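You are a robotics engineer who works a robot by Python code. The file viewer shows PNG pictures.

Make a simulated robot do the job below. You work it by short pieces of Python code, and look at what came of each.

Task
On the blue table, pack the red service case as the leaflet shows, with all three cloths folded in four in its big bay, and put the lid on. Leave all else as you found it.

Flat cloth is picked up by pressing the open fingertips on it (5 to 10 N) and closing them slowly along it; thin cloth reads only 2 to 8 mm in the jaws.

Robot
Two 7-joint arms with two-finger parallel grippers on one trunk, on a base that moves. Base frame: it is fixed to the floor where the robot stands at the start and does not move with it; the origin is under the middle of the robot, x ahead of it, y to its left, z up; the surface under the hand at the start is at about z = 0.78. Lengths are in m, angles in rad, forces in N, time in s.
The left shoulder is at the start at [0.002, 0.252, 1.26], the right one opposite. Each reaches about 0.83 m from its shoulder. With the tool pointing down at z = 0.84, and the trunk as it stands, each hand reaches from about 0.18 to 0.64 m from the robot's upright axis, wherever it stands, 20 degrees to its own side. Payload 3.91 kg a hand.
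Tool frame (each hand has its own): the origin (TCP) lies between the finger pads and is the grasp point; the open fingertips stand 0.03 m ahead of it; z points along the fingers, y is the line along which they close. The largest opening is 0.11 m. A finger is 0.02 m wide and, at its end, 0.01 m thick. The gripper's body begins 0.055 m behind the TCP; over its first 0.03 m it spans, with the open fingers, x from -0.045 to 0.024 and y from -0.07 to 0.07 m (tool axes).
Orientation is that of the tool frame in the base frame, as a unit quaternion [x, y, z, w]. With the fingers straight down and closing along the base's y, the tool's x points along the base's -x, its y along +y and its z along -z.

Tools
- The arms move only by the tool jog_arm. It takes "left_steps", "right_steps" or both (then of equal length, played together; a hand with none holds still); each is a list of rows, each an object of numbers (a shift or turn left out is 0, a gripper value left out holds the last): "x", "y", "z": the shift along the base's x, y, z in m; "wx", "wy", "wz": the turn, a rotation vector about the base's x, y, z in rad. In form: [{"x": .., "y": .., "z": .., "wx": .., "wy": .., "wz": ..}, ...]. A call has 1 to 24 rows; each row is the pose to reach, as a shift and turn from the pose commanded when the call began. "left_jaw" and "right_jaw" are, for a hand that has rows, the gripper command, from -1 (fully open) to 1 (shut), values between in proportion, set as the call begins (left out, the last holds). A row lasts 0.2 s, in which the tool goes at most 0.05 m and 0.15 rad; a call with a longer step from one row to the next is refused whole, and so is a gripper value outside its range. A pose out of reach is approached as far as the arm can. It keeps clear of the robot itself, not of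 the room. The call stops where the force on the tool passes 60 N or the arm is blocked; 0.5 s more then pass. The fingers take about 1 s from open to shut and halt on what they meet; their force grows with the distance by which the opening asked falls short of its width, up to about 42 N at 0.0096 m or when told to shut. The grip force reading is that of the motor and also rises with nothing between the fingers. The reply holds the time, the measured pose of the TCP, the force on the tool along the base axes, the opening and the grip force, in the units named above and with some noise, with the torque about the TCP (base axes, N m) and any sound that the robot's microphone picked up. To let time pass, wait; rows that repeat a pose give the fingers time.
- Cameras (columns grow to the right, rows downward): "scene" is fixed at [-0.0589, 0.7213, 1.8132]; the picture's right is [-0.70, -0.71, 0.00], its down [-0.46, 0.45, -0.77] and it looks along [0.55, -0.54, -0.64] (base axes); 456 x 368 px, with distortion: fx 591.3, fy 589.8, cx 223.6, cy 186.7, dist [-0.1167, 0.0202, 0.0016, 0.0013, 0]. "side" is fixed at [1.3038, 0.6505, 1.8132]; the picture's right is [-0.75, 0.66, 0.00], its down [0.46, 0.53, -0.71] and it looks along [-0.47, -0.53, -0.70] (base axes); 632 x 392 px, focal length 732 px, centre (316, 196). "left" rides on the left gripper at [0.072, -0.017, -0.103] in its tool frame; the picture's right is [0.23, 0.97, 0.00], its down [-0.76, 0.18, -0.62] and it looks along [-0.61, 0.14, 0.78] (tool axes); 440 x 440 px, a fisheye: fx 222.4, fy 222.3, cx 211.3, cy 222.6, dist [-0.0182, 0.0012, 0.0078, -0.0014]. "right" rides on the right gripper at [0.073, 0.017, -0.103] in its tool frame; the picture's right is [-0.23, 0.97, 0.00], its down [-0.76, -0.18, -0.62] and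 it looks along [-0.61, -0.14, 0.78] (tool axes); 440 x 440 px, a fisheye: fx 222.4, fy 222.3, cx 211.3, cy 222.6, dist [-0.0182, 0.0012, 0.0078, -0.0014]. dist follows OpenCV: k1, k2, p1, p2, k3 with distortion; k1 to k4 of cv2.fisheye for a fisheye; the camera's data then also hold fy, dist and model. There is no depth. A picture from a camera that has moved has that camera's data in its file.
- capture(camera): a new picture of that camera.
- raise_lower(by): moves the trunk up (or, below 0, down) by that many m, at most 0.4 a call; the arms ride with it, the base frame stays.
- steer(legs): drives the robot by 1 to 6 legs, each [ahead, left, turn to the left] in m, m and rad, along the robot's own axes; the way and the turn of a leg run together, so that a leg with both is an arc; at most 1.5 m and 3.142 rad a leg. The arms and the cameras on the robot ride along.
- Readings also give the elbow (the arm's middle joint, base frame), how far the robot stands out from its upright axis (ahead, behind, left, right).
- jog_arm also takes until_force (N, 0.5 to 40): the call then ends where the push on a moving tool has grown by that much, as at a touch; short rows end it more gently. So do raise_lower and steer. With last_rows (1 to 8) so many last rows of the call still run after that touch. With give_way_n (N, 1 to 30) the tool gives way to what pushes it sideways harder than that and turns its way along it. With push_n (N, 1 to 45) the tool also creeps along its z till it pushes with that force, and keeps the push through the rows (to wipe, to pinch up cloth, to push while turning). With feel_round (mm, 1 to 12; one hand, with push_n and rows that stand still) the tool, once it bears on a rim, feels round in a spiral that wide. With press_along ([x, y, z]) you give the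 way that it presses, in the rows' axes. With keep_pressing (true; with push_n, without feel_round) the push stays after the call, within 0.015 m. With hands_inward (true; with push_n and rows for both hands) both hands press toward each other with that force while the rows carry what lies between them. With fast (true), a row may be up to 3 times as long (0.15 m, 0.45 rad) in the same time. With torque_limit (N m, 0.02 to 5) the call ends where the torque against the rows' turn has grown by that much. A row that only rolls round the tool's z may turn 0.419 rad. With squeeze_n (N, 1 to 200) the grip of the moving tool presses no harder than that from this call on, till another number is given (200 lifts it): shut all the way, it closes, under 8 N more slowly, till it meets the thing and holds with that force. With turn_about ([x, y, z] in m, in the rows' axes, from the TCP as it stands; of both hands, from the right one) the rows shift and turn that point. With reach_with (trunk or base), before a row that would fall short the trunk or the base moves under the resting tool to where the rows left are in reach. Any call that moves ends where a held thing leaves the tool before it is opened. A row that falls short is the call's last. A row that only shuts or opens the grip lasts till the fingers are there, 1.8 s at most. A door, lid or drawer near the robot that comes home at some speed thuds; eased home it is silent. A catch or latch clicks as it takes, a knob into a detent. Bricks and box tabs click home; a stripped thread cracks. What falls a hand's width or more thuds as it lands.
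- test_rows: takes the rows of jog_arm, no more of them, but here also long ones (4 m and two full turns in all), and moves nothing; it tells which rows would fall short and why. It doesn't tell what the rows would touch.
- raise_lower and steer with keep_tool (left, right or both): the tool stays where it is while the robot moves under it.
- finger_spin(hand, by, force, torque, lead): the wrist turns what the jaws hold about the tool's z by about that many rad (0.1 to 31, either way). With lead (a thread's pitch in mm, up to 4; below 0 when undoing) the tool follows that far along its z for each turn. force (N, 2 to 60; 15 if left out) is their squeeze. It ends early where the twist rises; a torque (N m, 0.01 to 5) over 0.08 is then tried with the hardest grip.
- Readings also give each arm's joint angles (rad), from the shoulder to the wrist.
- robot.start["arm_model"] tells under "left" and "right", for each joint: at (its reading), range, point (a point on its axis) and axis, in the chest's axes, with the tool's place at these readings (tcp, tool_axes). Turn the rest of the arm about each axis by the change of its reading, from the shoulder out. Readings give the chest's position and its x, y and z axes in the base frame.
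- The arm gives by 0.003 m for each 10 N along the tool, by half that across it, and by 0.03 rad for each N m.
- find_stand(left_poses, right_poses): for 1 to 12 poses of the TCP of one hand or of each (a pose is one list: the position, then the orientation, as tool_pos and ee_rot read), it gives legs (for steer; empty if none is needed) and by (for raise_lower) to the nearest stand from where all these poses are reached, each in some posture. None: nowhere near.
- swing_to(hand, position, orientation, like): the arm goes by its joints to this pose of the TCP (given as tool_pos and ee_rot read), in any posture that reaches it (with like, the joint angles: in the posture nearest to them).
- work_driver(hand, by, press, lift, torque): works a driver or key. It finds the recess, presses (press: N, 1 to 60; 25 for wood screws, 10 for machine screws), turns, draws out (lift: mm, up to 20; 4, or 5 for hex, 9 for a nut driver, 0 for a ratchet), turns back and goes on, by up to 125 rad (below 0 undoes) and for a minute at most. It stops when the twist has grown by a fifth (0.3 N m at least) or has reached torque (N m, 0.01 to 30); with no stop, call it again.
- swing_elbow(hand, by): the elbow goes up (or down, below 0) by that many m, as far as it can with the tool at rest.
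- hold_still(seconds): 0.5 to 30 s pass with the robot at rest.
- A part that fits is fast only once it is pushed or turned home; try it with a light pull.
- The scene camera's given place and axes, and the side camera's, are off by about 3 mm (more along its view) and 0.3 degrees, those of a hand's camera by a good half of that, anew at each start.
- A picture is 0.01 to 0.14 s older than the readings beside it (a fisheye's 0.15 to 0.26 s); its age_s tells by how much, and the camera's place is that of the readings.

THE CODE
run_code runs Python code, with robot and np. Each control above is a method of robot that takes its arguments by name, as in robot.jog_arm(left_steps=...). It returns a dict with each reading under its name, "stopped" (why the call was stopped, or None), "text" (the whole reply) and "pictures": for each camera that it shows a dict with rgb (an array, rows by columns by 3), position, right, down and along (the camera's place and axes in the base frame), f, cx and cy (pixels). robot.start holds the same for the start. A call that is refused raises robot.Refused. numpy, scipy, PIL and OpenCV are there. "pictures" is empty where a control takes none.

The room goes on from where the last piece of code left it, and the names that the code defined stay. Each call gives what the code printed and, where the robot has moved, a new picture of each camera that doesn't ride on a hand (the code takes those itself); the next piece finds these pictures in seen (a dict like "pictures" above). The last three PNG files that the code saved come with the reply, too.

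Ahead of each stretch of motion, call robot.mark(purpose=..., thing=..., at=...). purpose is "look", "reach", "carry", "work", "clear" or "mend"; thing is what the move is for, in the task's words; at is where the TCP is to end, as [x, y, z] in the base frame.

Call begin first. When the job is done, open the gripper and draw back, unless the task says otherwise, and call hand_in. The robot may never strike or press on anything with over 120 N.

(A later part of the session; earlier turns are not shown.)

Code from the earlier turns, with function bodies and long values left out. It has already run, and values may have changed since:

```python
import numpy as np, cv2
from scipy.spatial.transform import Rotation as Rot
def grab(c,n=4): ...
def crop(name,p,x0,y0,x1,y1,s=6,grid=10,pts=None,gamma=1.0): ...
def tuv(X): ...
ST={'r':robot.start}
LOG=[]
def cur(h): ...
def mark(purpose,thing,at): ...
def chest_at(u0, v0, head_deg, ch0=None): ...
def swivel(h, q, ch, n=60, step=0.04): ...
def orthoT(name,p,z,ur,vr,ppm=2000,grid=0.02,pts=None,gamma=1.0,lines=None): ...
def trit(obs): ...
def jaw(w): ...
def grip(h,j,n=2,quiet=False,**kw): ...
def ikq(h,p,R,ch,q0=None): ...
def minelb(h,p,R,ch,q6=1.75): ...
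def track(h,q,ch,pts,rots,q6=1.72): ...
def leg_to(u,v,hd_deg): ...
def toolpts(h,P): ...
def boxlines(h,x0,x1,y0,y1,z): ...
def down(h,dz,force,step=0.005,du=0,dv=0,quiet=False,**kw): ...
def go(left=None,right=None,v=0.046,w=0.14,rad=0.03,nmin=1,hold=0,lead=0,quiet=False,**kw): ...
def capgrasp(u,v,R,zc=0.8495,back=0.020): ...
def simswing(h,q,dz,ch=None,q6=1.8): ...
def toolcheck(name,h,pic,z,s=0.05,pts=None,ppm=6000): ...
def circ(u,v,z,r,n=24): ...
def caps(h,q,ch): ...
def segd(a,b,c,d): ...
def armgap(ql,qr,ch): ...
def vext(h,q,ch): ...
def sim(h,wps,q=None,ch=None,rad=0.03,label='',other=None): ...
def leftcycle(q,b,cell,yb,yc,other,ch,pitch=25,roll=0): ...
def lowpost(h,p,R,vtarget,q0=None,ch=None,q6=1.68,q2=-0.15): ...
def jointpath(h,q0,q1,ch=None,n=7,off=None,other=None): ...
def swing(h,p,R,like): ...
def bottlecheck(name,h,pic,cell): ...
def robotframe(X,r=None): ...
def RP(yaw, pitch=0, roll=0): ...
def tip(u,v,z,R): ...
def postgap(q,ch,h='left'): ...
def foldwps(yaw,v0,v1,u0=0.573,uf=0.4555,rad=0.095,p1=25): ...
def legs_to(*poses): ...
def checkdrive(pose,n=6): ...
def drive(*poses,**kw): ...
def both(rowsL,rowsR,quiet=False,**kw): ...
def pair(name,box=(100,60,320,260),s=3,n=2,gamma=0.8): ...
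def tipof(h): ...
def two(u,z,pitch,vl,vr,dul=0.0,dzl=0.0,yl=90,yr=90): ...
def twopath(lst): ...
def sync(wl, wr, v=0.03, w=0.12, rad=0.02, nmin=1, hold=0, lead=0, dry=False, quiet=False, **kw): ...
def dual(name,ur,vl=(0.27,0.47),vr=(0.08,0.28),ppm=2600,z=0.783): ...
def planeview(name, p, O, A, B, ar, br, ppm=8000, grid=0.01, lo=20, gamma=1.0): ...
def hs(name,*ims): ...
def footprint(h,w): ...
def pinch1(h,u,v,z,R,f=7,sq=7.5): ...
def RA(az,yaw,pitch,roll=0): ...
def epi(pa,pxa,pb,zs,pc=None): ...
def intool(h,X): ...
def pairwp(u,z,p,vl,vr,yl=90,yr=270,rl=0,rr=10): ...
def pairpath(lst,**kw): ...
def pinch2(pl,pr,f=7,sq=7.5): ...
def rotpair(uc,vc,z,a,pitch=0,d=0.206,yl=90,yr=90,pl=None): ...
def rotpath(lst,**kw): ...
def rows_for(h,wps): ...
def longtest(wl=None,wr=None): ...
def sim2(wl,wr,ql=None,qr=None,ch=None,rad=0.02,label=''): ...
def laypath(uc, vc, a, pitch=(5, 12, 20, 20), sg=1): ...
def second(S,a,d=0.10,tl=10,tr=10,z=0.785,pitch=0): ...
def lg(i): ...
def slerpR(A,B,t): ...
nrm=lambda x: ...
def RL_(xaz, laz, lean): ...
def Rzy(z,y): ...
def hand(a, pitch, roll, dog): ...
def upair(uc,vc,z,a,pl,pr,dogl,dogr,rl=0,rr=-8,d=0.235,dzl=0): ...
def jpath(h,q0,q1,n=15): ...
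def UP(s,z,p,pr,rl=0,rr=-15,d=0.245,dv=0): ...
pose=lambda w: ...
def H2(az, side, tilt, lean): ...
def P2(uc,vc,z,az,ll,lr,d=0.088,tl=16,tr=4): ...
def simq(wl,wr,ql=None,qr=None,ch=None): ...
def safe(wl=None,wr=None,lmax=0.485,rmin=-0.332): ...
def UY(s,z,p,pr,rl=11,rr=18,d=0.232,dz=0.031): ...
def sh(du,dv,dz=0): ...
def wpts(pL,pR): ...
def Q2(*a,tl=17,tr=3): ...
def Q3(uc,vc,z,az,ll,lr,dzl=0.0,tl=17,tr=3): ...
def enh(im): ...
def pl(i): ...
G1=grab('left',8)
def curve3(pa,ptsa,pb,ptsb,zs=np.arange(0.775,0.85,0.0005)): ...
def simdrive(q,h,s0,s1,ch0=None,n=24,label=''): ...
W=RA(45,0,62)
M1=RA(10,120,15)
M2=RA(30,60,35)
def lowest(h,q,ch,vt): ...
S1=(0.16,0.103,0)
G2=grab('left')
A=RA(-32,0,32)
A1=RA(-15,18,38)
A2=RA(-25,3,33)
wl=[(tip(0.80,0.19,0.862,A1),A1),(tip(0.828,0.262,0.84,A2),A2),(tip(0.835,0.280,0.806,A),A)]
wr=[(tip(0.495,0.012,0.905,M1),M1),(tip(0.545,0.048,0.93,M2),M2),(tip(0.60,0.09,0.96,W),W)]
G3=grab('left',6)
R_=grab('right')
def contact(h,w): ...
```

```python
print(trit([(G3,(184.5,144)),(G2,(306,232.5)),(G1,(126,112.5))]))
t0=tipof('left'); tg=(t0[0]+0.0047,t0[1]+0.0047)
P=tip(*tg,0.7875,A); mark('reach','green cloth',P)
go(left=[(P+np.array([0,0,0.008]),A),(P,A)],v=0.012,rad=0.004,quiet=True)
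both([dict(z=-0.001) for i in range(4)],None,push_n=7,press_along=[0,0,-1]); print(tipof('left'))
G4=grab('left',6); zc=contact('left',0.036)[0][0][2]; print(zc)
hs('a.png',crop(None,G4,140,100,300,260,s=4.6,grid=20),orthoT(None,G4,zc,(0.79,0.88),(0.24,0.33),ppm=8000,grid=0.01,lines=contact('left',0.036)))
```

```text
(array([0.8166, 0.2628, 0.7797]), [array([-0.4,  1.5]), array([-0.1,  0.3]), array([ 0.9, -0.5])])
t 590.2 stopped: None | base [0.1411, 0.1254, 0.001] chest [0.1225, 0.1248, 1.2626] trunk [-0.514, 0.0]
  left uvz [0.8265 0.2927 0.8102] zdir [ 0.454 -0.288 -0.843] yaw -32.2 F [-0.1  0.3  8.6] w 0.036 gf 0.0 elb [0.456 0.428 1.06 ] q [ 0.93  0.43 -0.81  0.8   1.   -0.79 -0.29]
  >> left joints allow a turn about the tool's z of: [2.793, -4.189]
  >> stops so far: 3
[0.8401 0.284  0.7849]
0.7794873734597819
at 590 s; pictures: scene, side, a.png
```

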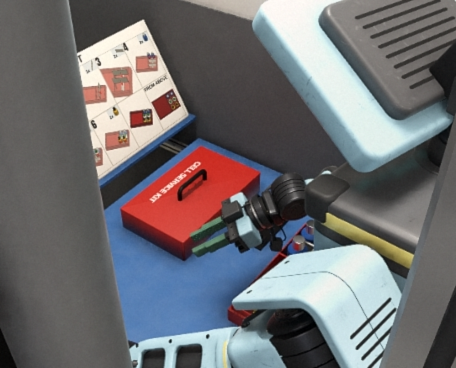

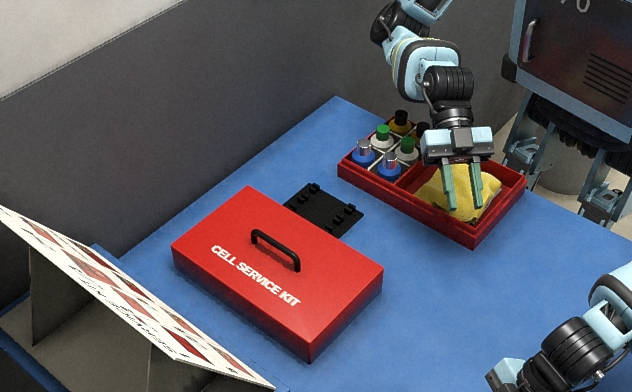

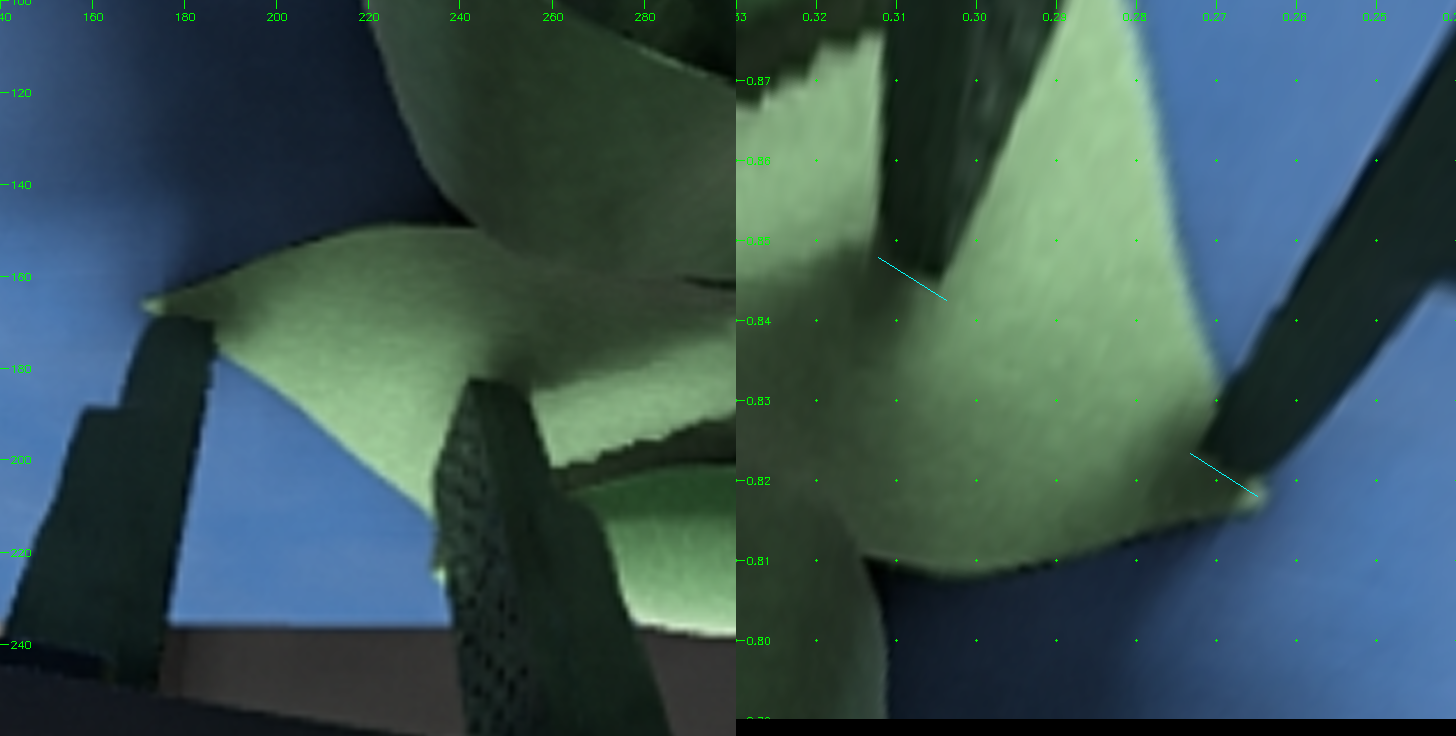

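```python
both([{},{}],None,push_n=7,press_along=[0,0,-1],left_jaw=1.0,squeeze_n=7.5)
G5=grab('left',4); R_=grab('right')
hs('a.png',crop(None,G5,140,100,300,260,s=4.6,grid=20,gamma=0.75),crop(None,R_,170,80,280,150,s=7,grid=20))
```

```text
t 593.0 stopped: None | base [0.1411, 0.1254, 0.001] chest [0.1228, 0.1247, 1.2625] trunk [-0.514, 0.0]
  left uvz [0.8272 0.2919 0.8102] zdir [ 0.454 -0.286 -0.844] yaw -32.2 F [ 0.4 -1.   7.3] w 0.0 gf 10.0 elb [0.457 0.427 1.06 ] q [ 0.93  0.42 -0.81  0.8   1.   -0.79 -0.29]
  >> left joints allow a turn about the tool's z of: [2.793, -4.189]
  >> stops so far: 3
at 593 s; pictures: scene, side, a.png
```

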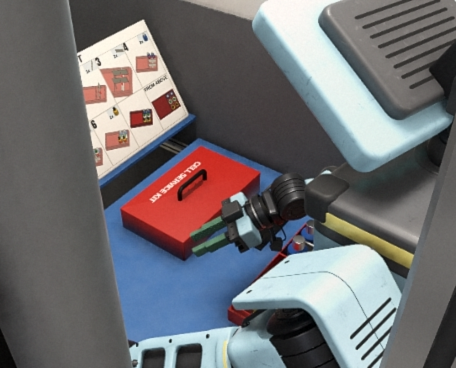

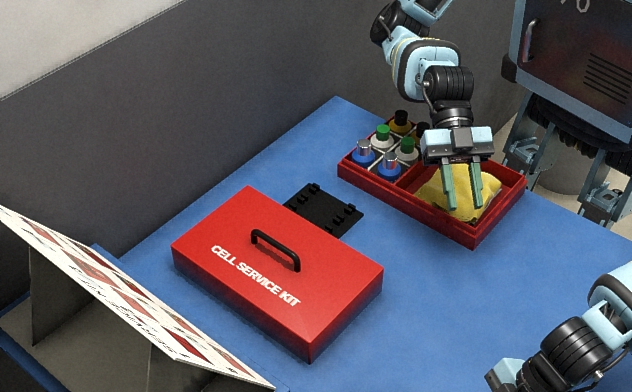

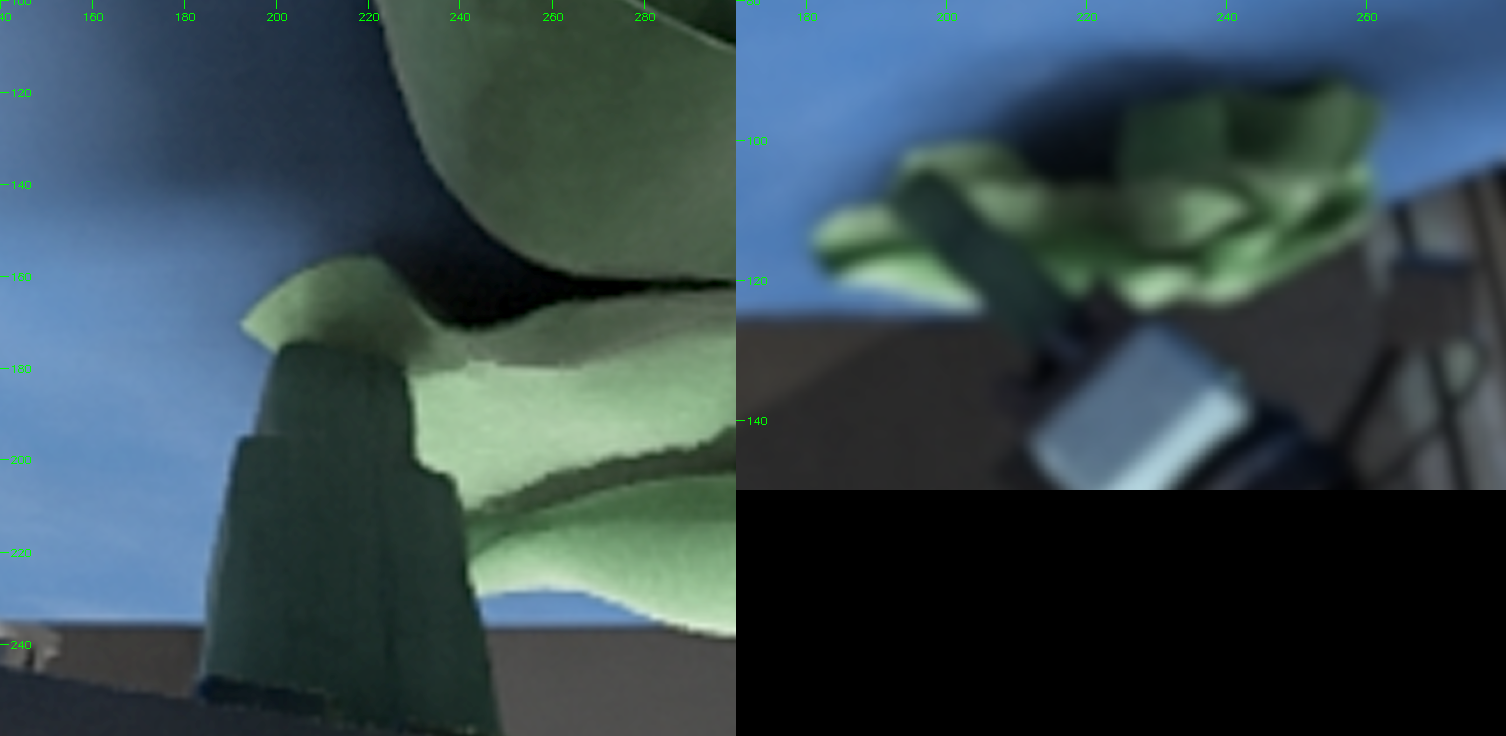

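```python
def share(r,h):
    R=Rot.from_quat(r[h+'_ee_rot']); F=np.array(r[h+'_force']); M=np.array(r[h+'_torque']); y=R.apply([0,1,0]); ax=np.cross(y,[0,0,1.]); ax/=np.linalg.norm(ax)
    c=R.apply([0,0,0.03]); Mc=M-np.cross(c,F)
    return 'F %.1f offset along y %.4f  w %.3f  roll %.2f deg'%(F[2],(Mc@ax)/F[2],r[h+'_gripper_width'],np.degrees(np.arcsin(y[2])))
for i,r in enumerate(LOG[:-1]):
    for h in('left','right'):
        if r[h+'_force'][2]>4 and r[h+'_gripper_width']>0.02 and r[h+'_tool_pos'][2]<0.82 and r['clock']>200:
            print(i,h,share(r,h),'-> w',LOG[i+1][h+'_gripper_width'],np.round(r[h+'_torque'],3),'before',np.round(LOG[i-1][h+'_torque'],3))
```

```text
87 left F 8.7 offset along y -0.0207  w 0.059  roll -0.01 deg -> w 0.0022 [ 0.02 -0.16  0.02] before [ 0.01 -0.01  0.02]
87 right F 8.1 offset along y -0.0039  w 0.059  roll 0.24 deg -> w 0.0022 [-0.03 -0.05  0.06] before [ 0.   -0.05 -0.01]
93 right F 9.7 offset along y 0.0000  w 0.060  roll -0.01 deg -> w 0.0025 [-0.04 -0.01 -0.01] before [ 0.   -0.01 -0.01]
103 right F 7.6 offset along y 0.0254  w 0.046  roll 0.01 deg -> w 0.0 [-0.1   0.18  0.03] before [ 0.05 -0.05  0.  ]
130 right F 6.1 offset along y 0.0409  w 0.058  roll -0.73 deg -> w 0.1004 [-0.06 -0.23 -0.05] before [ 0.03 -0.05 -0.01]
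131 right F 4.1 offset along y 0.0737  w 0.100  roll -1.02 deg -> w 0.0846 [-0.07 -0.28  0.01] before [-0.06 -0.23 -0.05]
134 left F 8.9 offset along y -0.0141  w 0.085  roll 0.00 deg -> w 0.0127 [ 0.05 -0.08  0.02] before [0.   0.01 0.01]
134 right F 9.2 offset along y -0.0086  w 0.085  roll -0.10 deg -> w 0.0081 [-0.05 -0.1   0.01] before [ 0.05 -0.08 -0.02]
171 left F 7.3 offset along y -0.0217  w 0.062  roll -0.30 deg -> w 0.0031 [-0.13  0.07  0.02] before [-0.05  0.02  0.  ]
171 right F 11.2 offset along y -0.0259  w 0.062  roll -0.04 deg -> w 0.0025 [ 0.21 -0.13 -0.03] before [ 0.05 -0.04 -0.01]
182 right F 7.5 offset along y 0.0043  w 0.062  roll 0.22 deg -> w 0.0077 [-0.01 -0.13  0.02] before [ 0.05 -0.07  0.01]
201 right F 4.9 offset along y -0.0181  w 0.048  roll 0.24 deg -> w 0.048 [ 0.04 -0.04 -0.02] before [ 0.06 -0.04 -0.02]
202 right F 4.2 offset along y -0.0148  w 0.048  roll 0.25 deg -> w 0.048 [ 0.03 -0.02 -0.02] before [ 0.04 -0.04 -0.02]
207 left F 6.9 offset along y -0.0339  w 0.062  roll 0.04 deg -> w 0.0022 [-0.2   0.01 -0.01] before [ 0.01 -0.03  0.02]
207 right F 8.4 offset along y -0.0148  w 0.062  roll 0.03 deg -> w 0.0149 [ 0.06 -0.05  0.  ] before [ 0.07 -0.03 -0.01]
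225 left F 8.6 offset along y -0.0156  w 0.036  roll -0.12 deg -> w 0.0 [-0.11  0.07  0.01] before [0.02 0.06 0.01]
at 593 s; pictures: none, as the robot has not moved
```

```python
p,R=cur('left'); mark('mend','green cloth',p+np.array([0,0,0.018]))
both([sh(0,0,0.006),sh(0,0,0.012)],None,quiet=True)
both([sh(0,0,0.006),sh(0,0,0.008)],None,left_jaw=jaw(0.046))
G6=grab('left',6); R_=grab('right')
hs('a.png',crop(None,G6,110,60,330,280,s=3.6,grid=20),orthoT(None,G6,0.7795,(0.78,0.90),(0.23,0.36),ppm=6000,grid=0.01,lines=contact('left',0.046)))
hs('b.png',crop(None,R_,170,80,280,150,s=7,grid=20))
```

```text
t 594.5 stopped: None | base [0.1411, 0.1254, 0.001] chest [0.1237, 0.125, 1.2626] trunk [-0.514, 0.0]
  left uvz [0.8267 0.2924 0.8271] zdir [ 0.45  -0.282 -0.847] yaw -32.1 F [ 0.2 -0.3  0. ] w 0.0462 gf 0.0 elb [0.456 0.438 1.063] q [ 0.93  0.46 -0.81  0.88  0.97 -0.84 -0.23]
  >> left joints allow a turn about the tool's z of: [2.793, -4.189]
  >> stops so far: 3
at 595 s; pictures: scene, side, a.png, b.png
```

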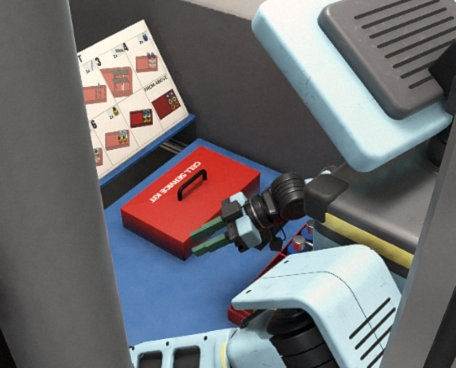

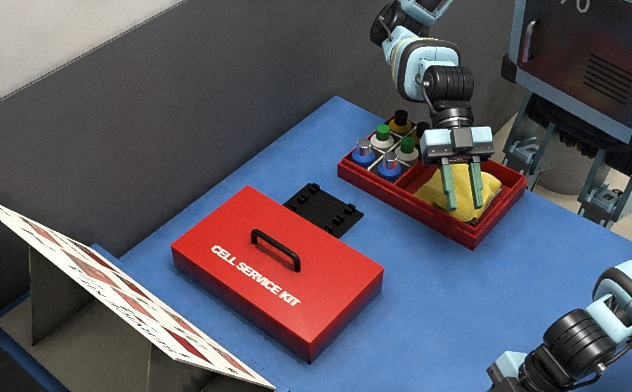

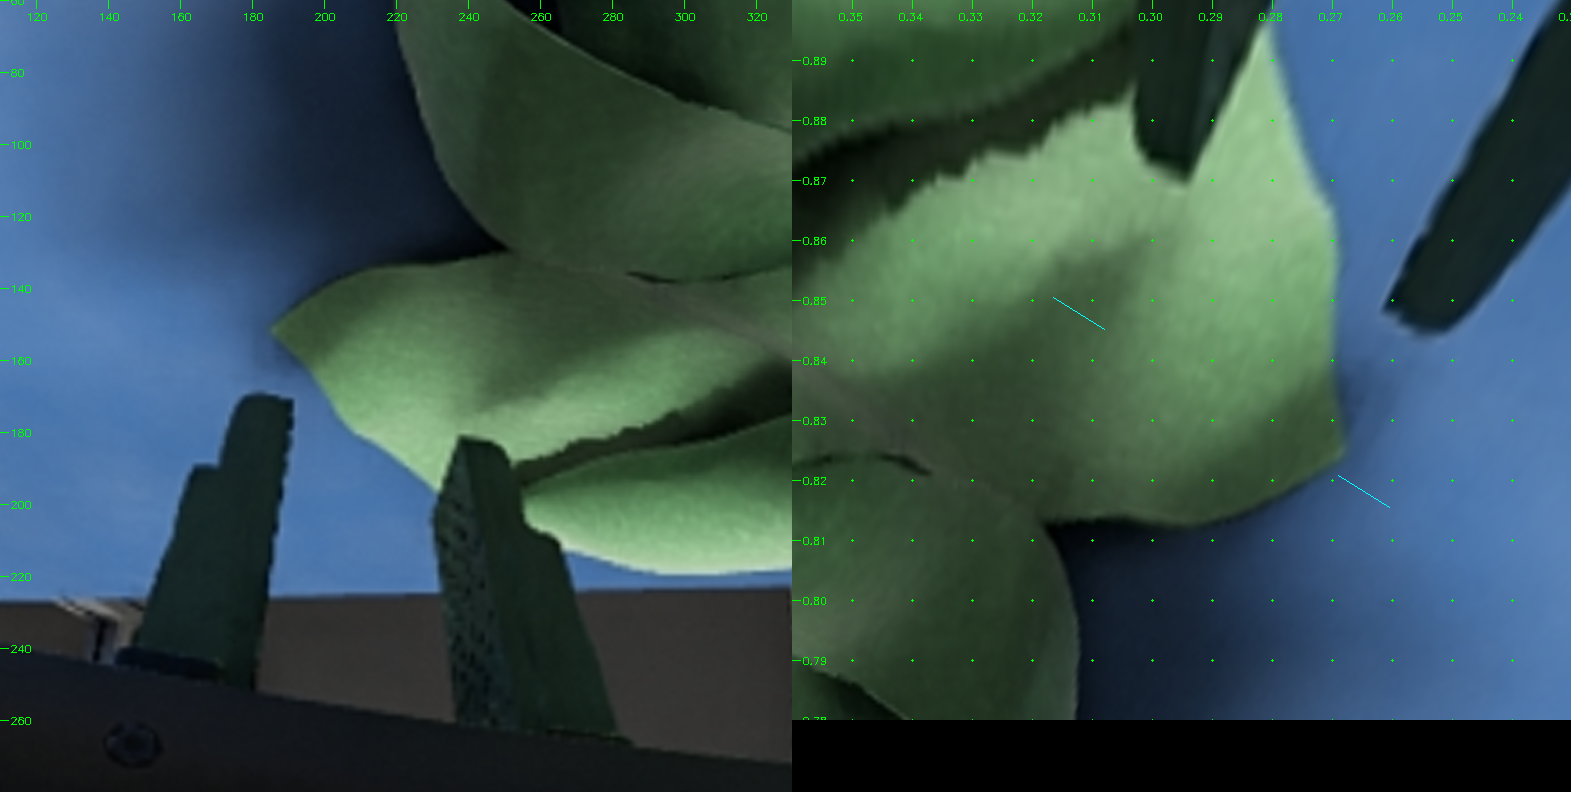

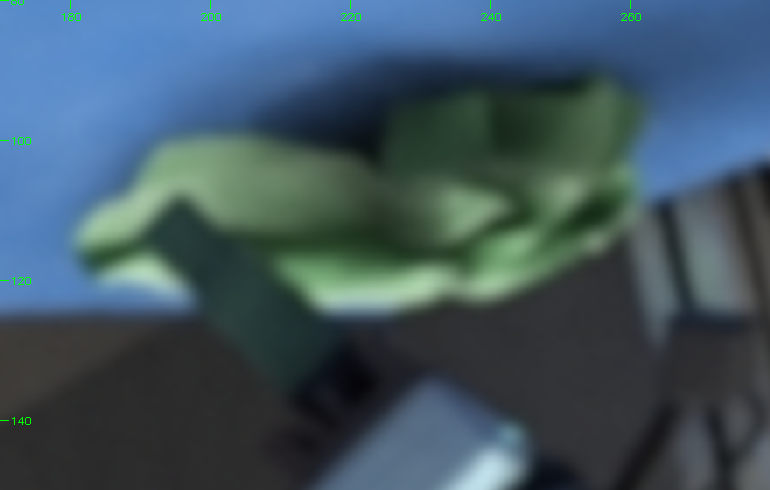

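```python
def loadoff(h,r0):
    r=ST['r']; R=Rot.from_quat(r[h+'_ee_rot']); F=np.array(r[h+'_force'])-np.array(r0[h+'_force']); M=np.array(r[h+'_torque'])-np.array(r0[h+'_torque'])
    y=R.apply([0,1,0]); ax=np.cross(y,[0,0,1.]); ax/=np.linalg.norm(ax); Mc=M-np.cross(R.apply([0,0,0.03]),F); return F[2],(Mc@ax)/F[2],np.degrees(np.arcsin(y[2]))
r0=ST['r']
A=RA(-33,0,32,0); y=A.apply([0,1,0]); ax=np.cross(y,[0,0,1.]); Ar=Rot.from_rotvec(-ax*np.radians(0.4))*A; print(Ar.apply([0,1,0])[2])
P=tip(0.8494,0.2948,0.7865,Ar); mark('mend','green cloth',P)
if longtest([(P-np.array([0,0,0.008]),Ar)],None).startswith('every'):
    go(left=[(P+np.array([0,0,0.01]),Ar),(P,Ar)],v=0.01,rad=0.004,quiet=True,left_jaw=jaw(0.042))
    both([dict(z=-0.001) for i in range(4)],None,push_n=8,press_along=[0,0,-1]); print(tipof('left'),loadoff('left',r0))
G4=grab('left',6); zc=contact('left',0.042)[0][0][2]; print(zc)
hs('a.png',crop(None,G4,140,100,300,260,s=4.6,grid=20),orthoT(None,G4,zc,(0.79,0.88),(0.24,0.33),ppm=8000,grid=0.01,lines=contact('left',0.042)))
```

```text
-0.006981260297961603
TEST: every row is in reach
t 596.7 stopped: None | base [0.1411, 0.1254, 0.001] chest [0.1226, 0.1248, 1.2626] trunk [-0.514, 0.0]
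  left uvz [0.8362 0.3038 0.8102] zdir [ 0.445 -0.299 -0.844] yaw -33.2 F [-0.5  0.3  8.2] w 0.0422 gf 0.0 elb [0.465 0.419 1.067] q [ 0.97  0.4  -0.78  0.68  1.06 -0.79 -0.43]
  >> left joints allow a turn about the tool's z of: [2.618, -3.665]
  >> stops so far: 3
[0.8495 0.2948 0.7849] (np.float64(8.2), np.float64(-0.00625985250701271), np.float64(-0.4690834331346732))
0.7793422509132764
at 597 s; pictures: scene, side, a.png
```

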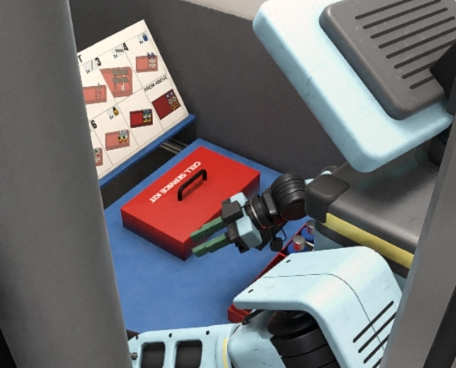

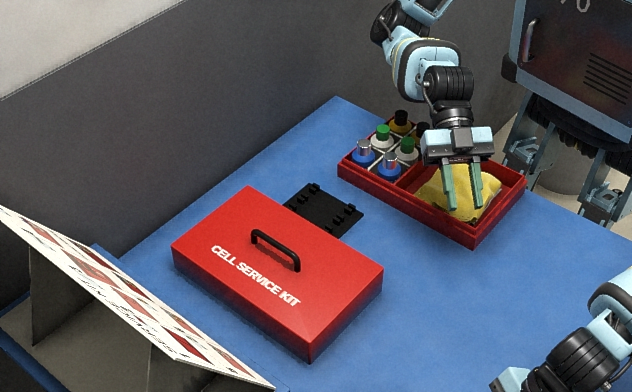

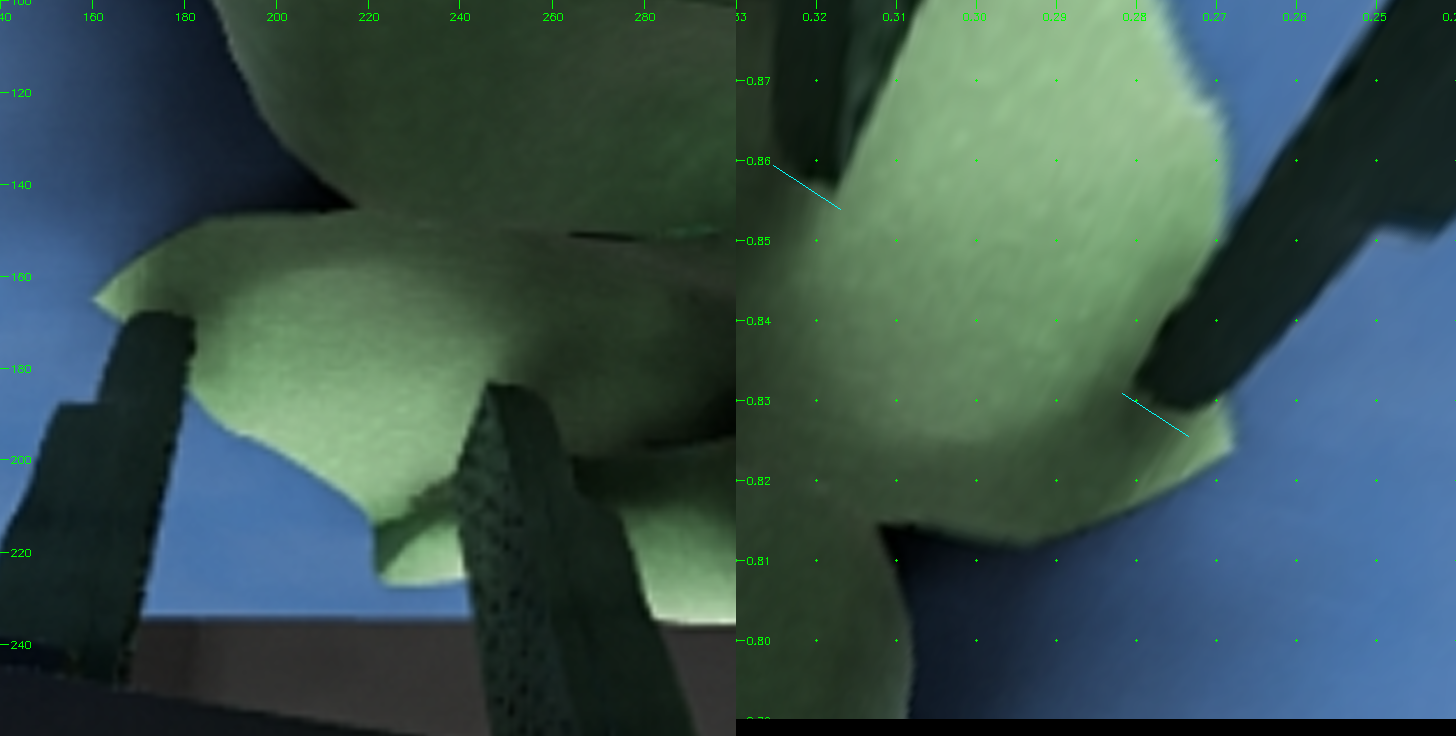

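```python
both([{},{}],None,push_n=8,press_along=[0,0,-1],left_jaw=1.0,squeeze_n=7.5)
G5=grab('left',4); R_=grab('right')
hs('a.png',crop(None,G5,140,100,300,260,s=4.6,grid=20,gamma=0.75),crop(None,R_,170,80,280,150,s=7,grid=20))
```

```text
t 599.9 stopped: None | base [0.1411, 0.1254, 0.001] chest [0.1229, 0.1248, 1.2626] trunk [-0.514, 0.0]
  left uvz [0.8365 0.3033 0.8102] zdir [ 0.449 -0.297 -0.843] yaw -33.1 F [0.6 0.  8.6] w 0.0 gf 13.3 elb [0.465 0.419 1.067] q [ 0.96  0.4  -0.78  0.69  1.06 -0.78 -0.42]
  >> left joints allow a turn about the tool's z of: [2.618, -3.665]
  >> stops so far: 3
at 600 s; pictures: scene, side, a.png
```

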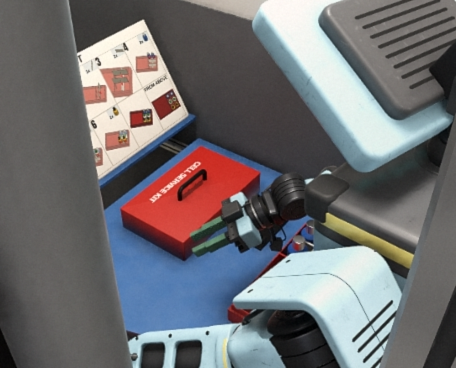

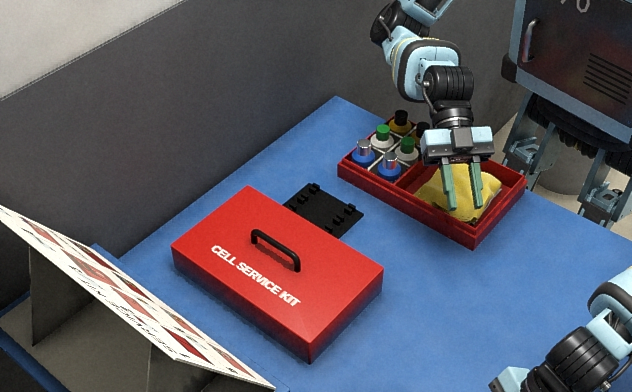

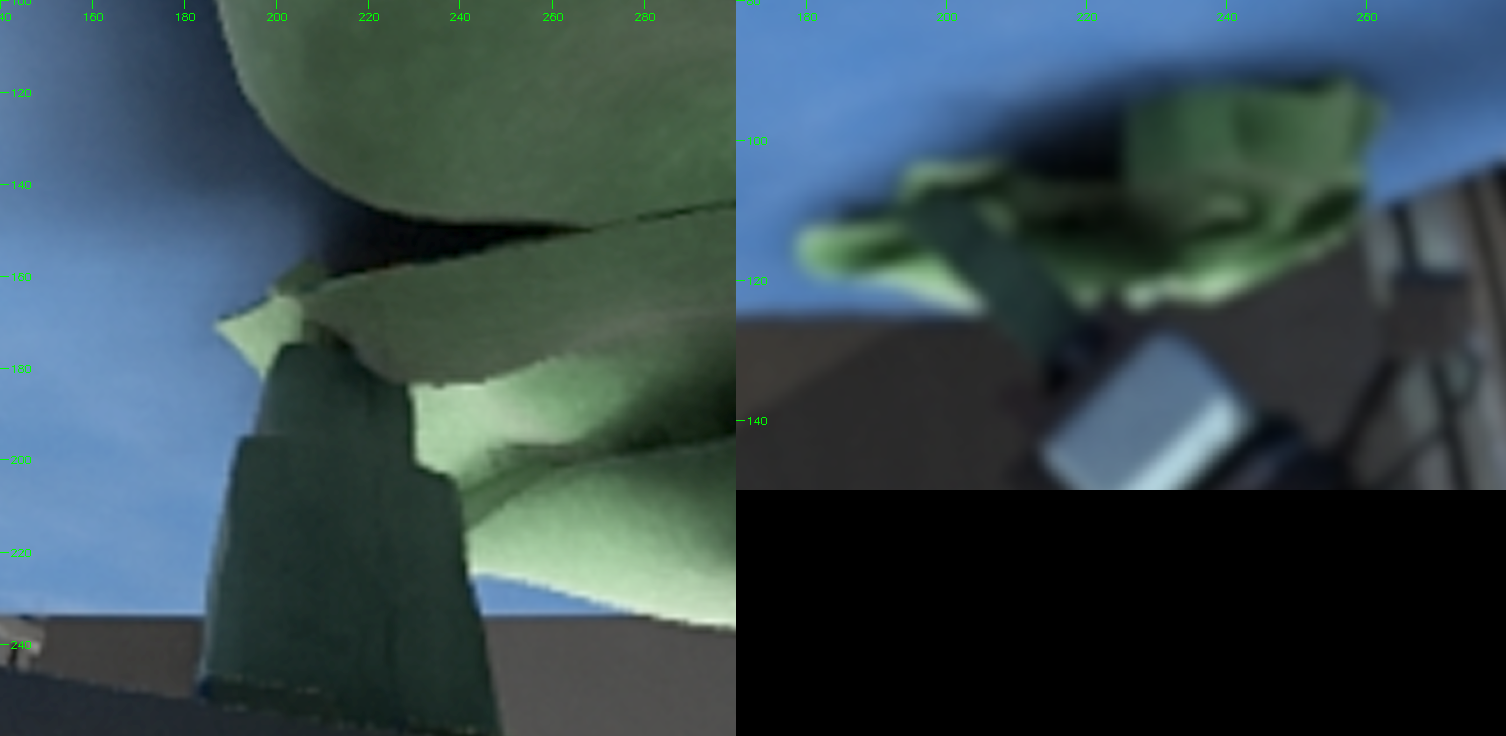

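```python
p,R=cur('left'); mark('mend','green cloth',p+np.array([0,0,0.016]))
both([sh(0,0,0.005),sh(0,0,0.011),sh(0,0,0.017)],None)
G6=grab('left',6); R_=grab('right',6)
hs('a.png',crop(None,G6,110,60,330,280,s=3.6,grid=20,gamma=0.8),orthoT(None,G6,0.7795,(0.78,0.90),(0.23,0.36),ppm=6000,grid=0.01))
hs('b.png',crop(None,R_,170,80,280,150,s=7,grid=20))
```

```text
t 601.1 stopped: None | base [0.1411, 0.1254, 0.001] chest [0.1235, 0.125, 1.2627] trunk [-0.514, 0.0]
  left uvz [0.8356 0.3042 0.823 ] zdir [ 0.441 -0.294 -0.848] yaw -33.2 F [-0.3 -0.4  0.2] w 0.0 gf 13.3 elb [0.463 0.429 1.068] q [ 0.96  0.43 -0.79  0.77  1.03 -0.83 -0.36]
  >> left joints allow a turn about the tool's z of: [2.618, -4.189]
  >> stops so far: 3
at 601 s; pictures: scene, side, a.png, b.png
```

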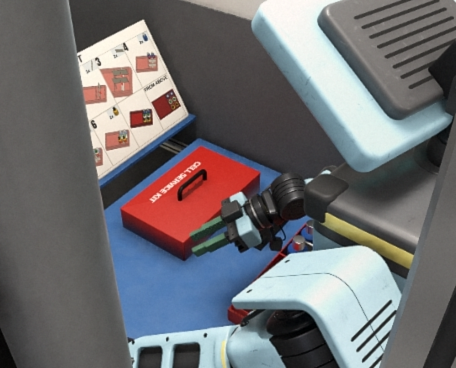

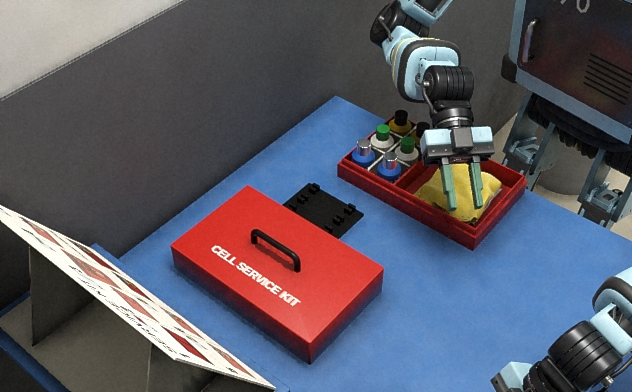

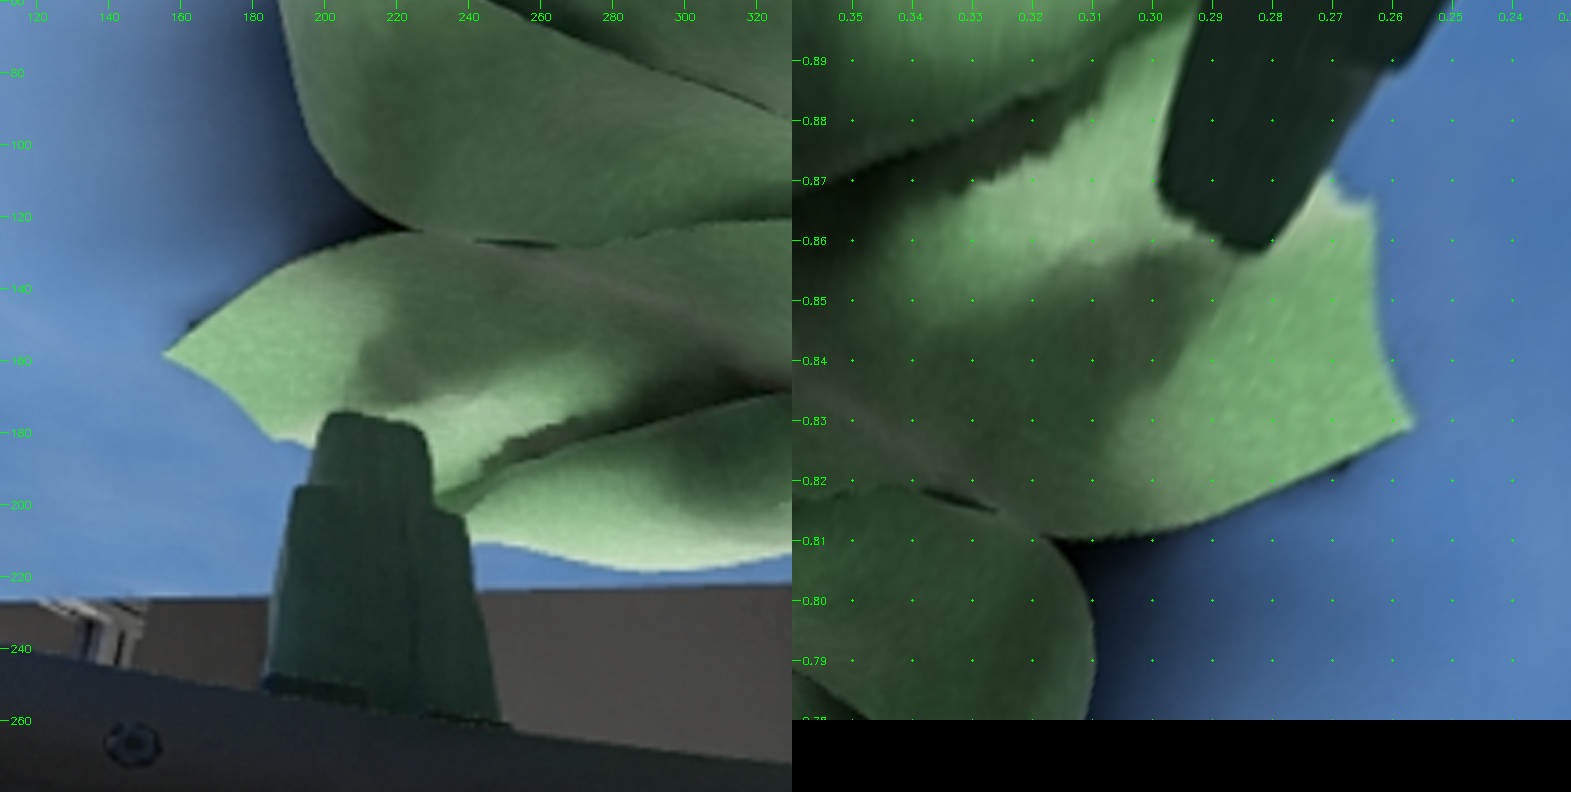

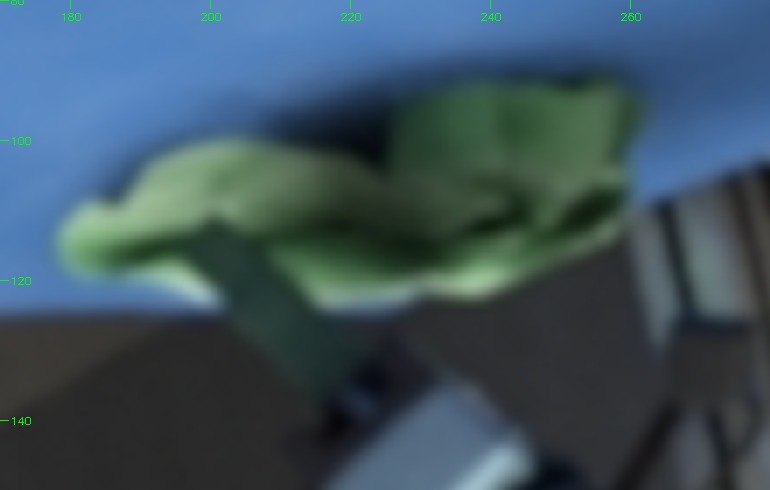

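```python
A=RA(13,0,23); y=A.apply([0,1,0]); ax=np.cross(y,[0,0,1.]); Ar=Rot.from_rotvec(-ax*np.radians(0.2))*A
cx,cy=0.836+0.0092*np.cos(np.radians(13)),0.304+0.0092*np.sin(np.radians(13))
wl=[(tip(0.845,0.30,0.815,slerpR(cur('left')[1],Ar,0.6)),slerpR(cur('left')[1],Ar,0.6)),(tip(cx,cy,0.806,Ar),Ar)]
sim('left',wl+[(tip(cx,cy,0.783,Ar),Ar)]); t=longtest(wl+[(tip(cx,cy,0.777,Ar),Ar)],None)
if safe(wl) and t.startswith('every'):
    mark('mend','green cloth',wl[-1][0]); go(left=wl,v=0.02,w=0.13,rad=0.008,left_jaw=jaw(0.058))
G6=grab('left',6)
hs('a.png',crop(None,G6,90,40,350,280,s=3.2,grid=20,gamma=0.8),orthoT(None,G6,0.7795,(0.78,0.90),(0.23,0.37),ppm=5500,grid=0.01,lines=footprint('left',0.058)))
```

```text
left elb v[0.374,0.432] u[0.46,0.48] zmin 1.07 end [0.479 0.374 1.076] err 0.0000 mg j4 0.60 gap 0.154 vext[0.217,0.497] q [ 1.03  0.27 -0.82  0.63  0.53 -1.02  0.7 ]
TEST: every row is in reach
guard L elbow 0.432 ext 0.497 post 0.133 q6 1.10 q7 0.72
t 603.1 stopped: None | base [0.1411, 0.1254, 0.001] chest [0.1235, 0.125, 1.2627] trunk [-0.514, 0.0]
  left uvz [0.8334 0.3033 0.8335] zdir [ 0.385  0.082 -0.919] yaw 13.0 F [ 0.2 -0.2  0.7] w 0.0577 gf 0.0 elb [0.477 0.388 1.075] q [ 1.02  0.31 -0.79  0.76  0.51 -1.1   0.72]
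  >> left joints allow a turn about the tool's z of: [4.014, -2.618]
  >> stops so far: 3
at 603 s; pictures: scene, side, a.png
```

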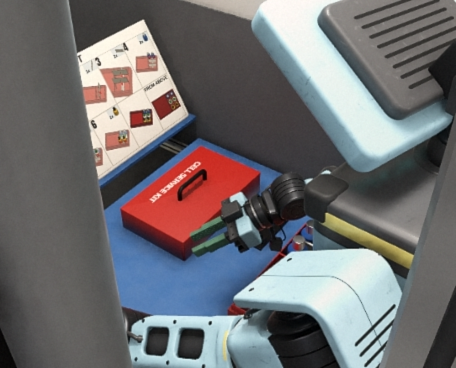

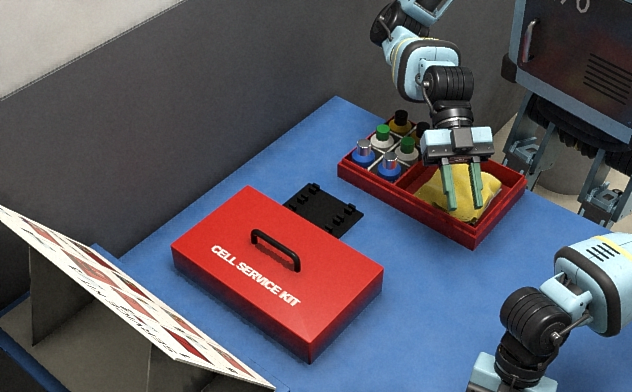

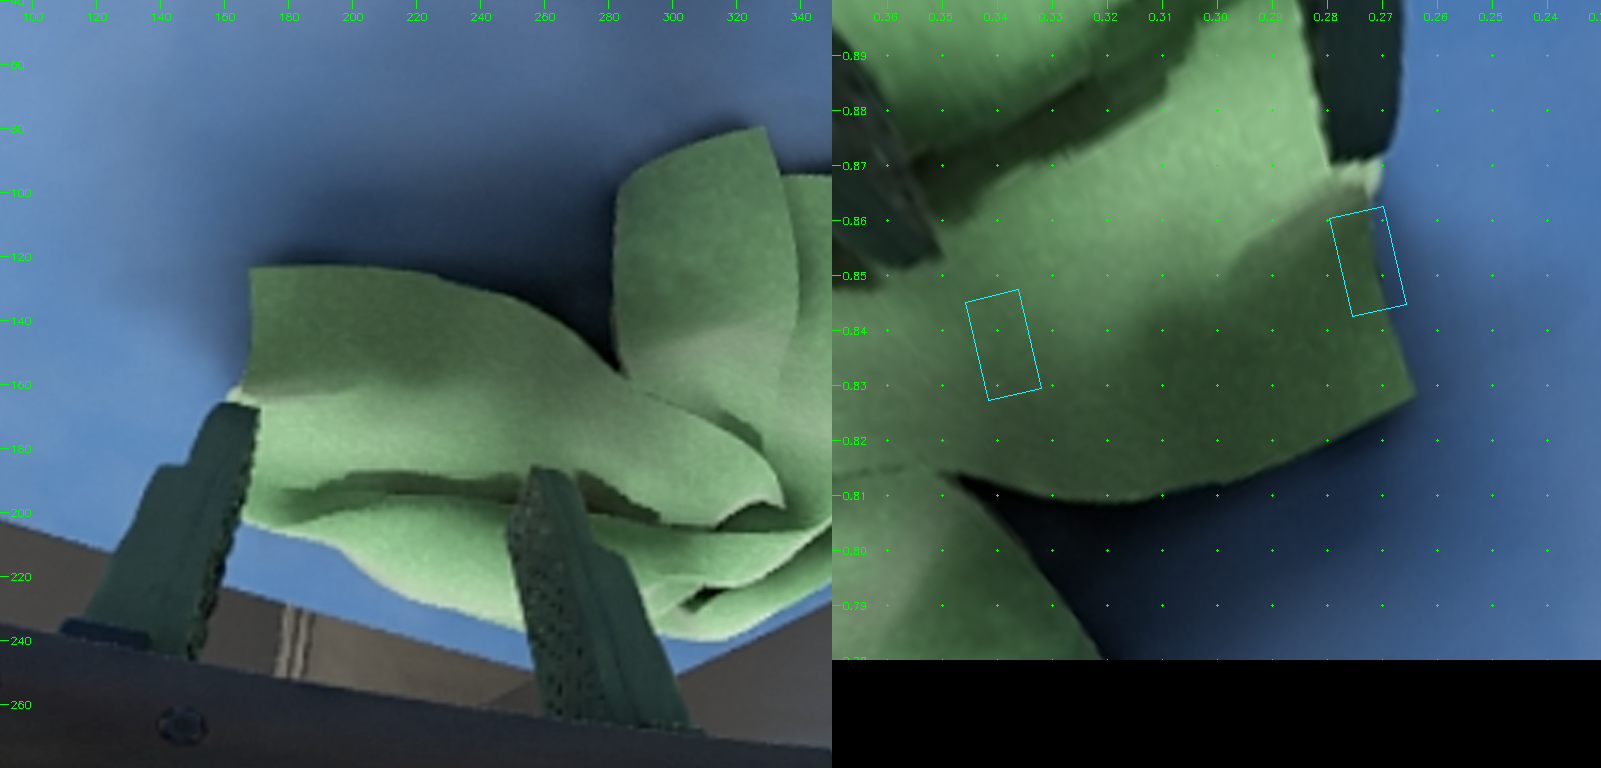

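```python
r0=ST['r']; t0=tipof('left')
P=tip(t0[0]-0.0005,t0[1]+0.0075,0.7865,Ar); mark('mend','green cloth',P)
go(left=[(P+np.array([0,0,0.011]),Ar),(P,Ar)],v=0.01,rad=0.004,quiet=True)
both([dict(z=-0.001) for i in range(4)],None,push_n=8,press_along=[0,0,-1]); print(tipof('left'),loadoff('left',r0))
G4=grab('left',6); zc=contact('left',0.058)[0][0][2]; print(zc)
hs('a.png',crop(None,G4,110,80,340,270,s=3.6,grid=20,gamma=0.8),orthoT(None,G4,zc,(0.78,0.90),(0.23,0.37),ppm=5500,grid=0.01,lines=contact('left',0.058)))
```

```text
t 605.2 stopped: None | base [0.1411, 0.1254, 0.001] chest [0.1224, 0.1246, 1.2626] trunk [-0.514, 0.0]
  left uvz [0.8337 0.3109 0.8111] zdir [ 0.387  0.086 -0.918] yaw 13.0 F [-1.2  0.2  9.6] w 0.0577 gf 0.1 elb [0.478 0.377 1.074] q [ 1.02  0.28 -0.79  0.64  0.51 -1.02  0.68]
  >> left joints allow a turn about the tool's z of: [3.84, -2.618]
  >> stops so far: 3
[0.8453 0.3134 0.7836] (np.float64(8.9), np.float64(-0.019830168066747873), np.float64(-0.2126029092705728))
0.779486443763221
at 605 s; pictures: scene, side, a.png
```

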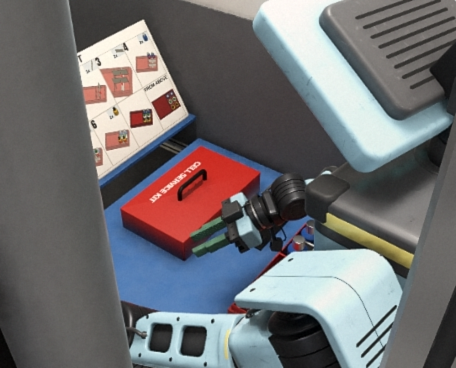

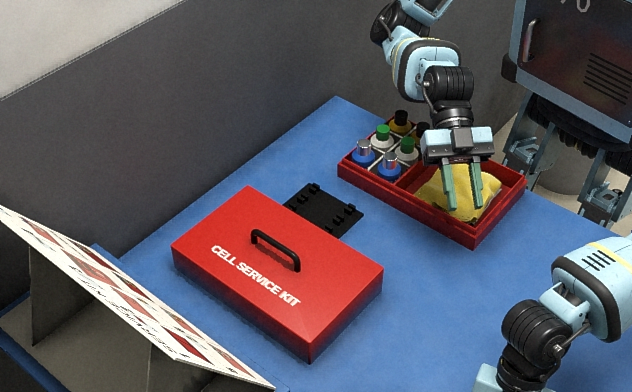

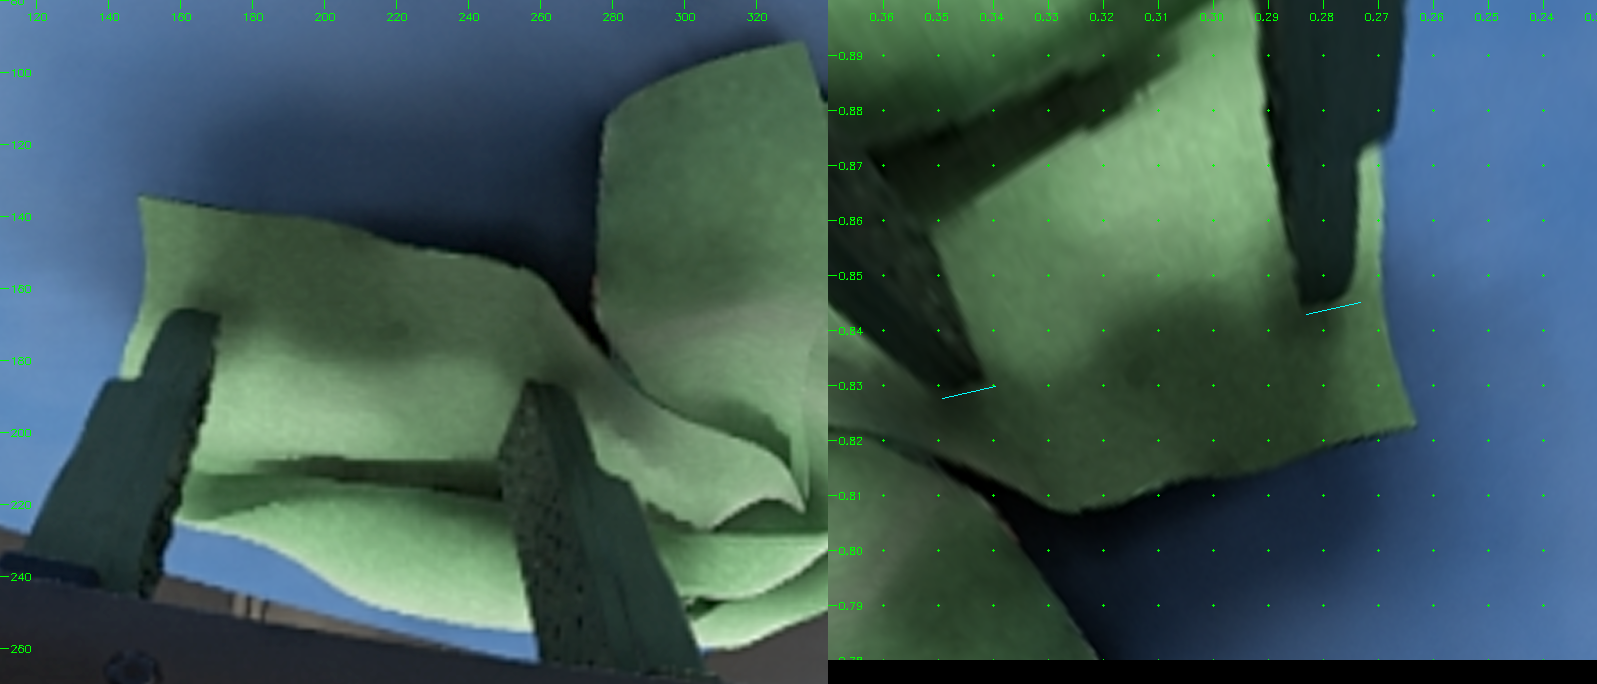

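```python
def rollrow(h,deg):
    p,R=cur(h); y=R.apply([0,1,0]); ax=np.cross(y,[0,0,1.]); w=-ax/np.linalg.norm(ax)*np.radians(deg); c=R.apply([0,0,0.03]); d=c-Rot.from_rotvec(w).apply(c)
    return dict(x=float(d[0]),y=float(d[1]),z=float(d[2]),wx=float(w[0]),wy=float(w[1]),wz=float(w[2]))
rw=rollrow('left',0.55)
both([rw,rw,rw],None,push_n=8,press_along=[0,0,-1],quiet=True); lo=loadoff('left',r0); print(lo)
if abs(lo[1])<0.009:
    both([{},{}],None,push_n=8,press_along=[0,0,-1],left_jaw=1.0,squeeze_n=7.5)
G5=grab('left',4); R_=grab('right')
hs('a.png',crop(None,G5,110,80,340,270,s=3.6,grid=20,gamma=0.75),crop(None,R_,170,80,280,150,s=7,grid=20))
```

```text
(np.float64(5.6), np.float64(0.014630094547702675), np.float64(-0.49650929135194094))
at 606 s; pictures: scene, side, a.png
```

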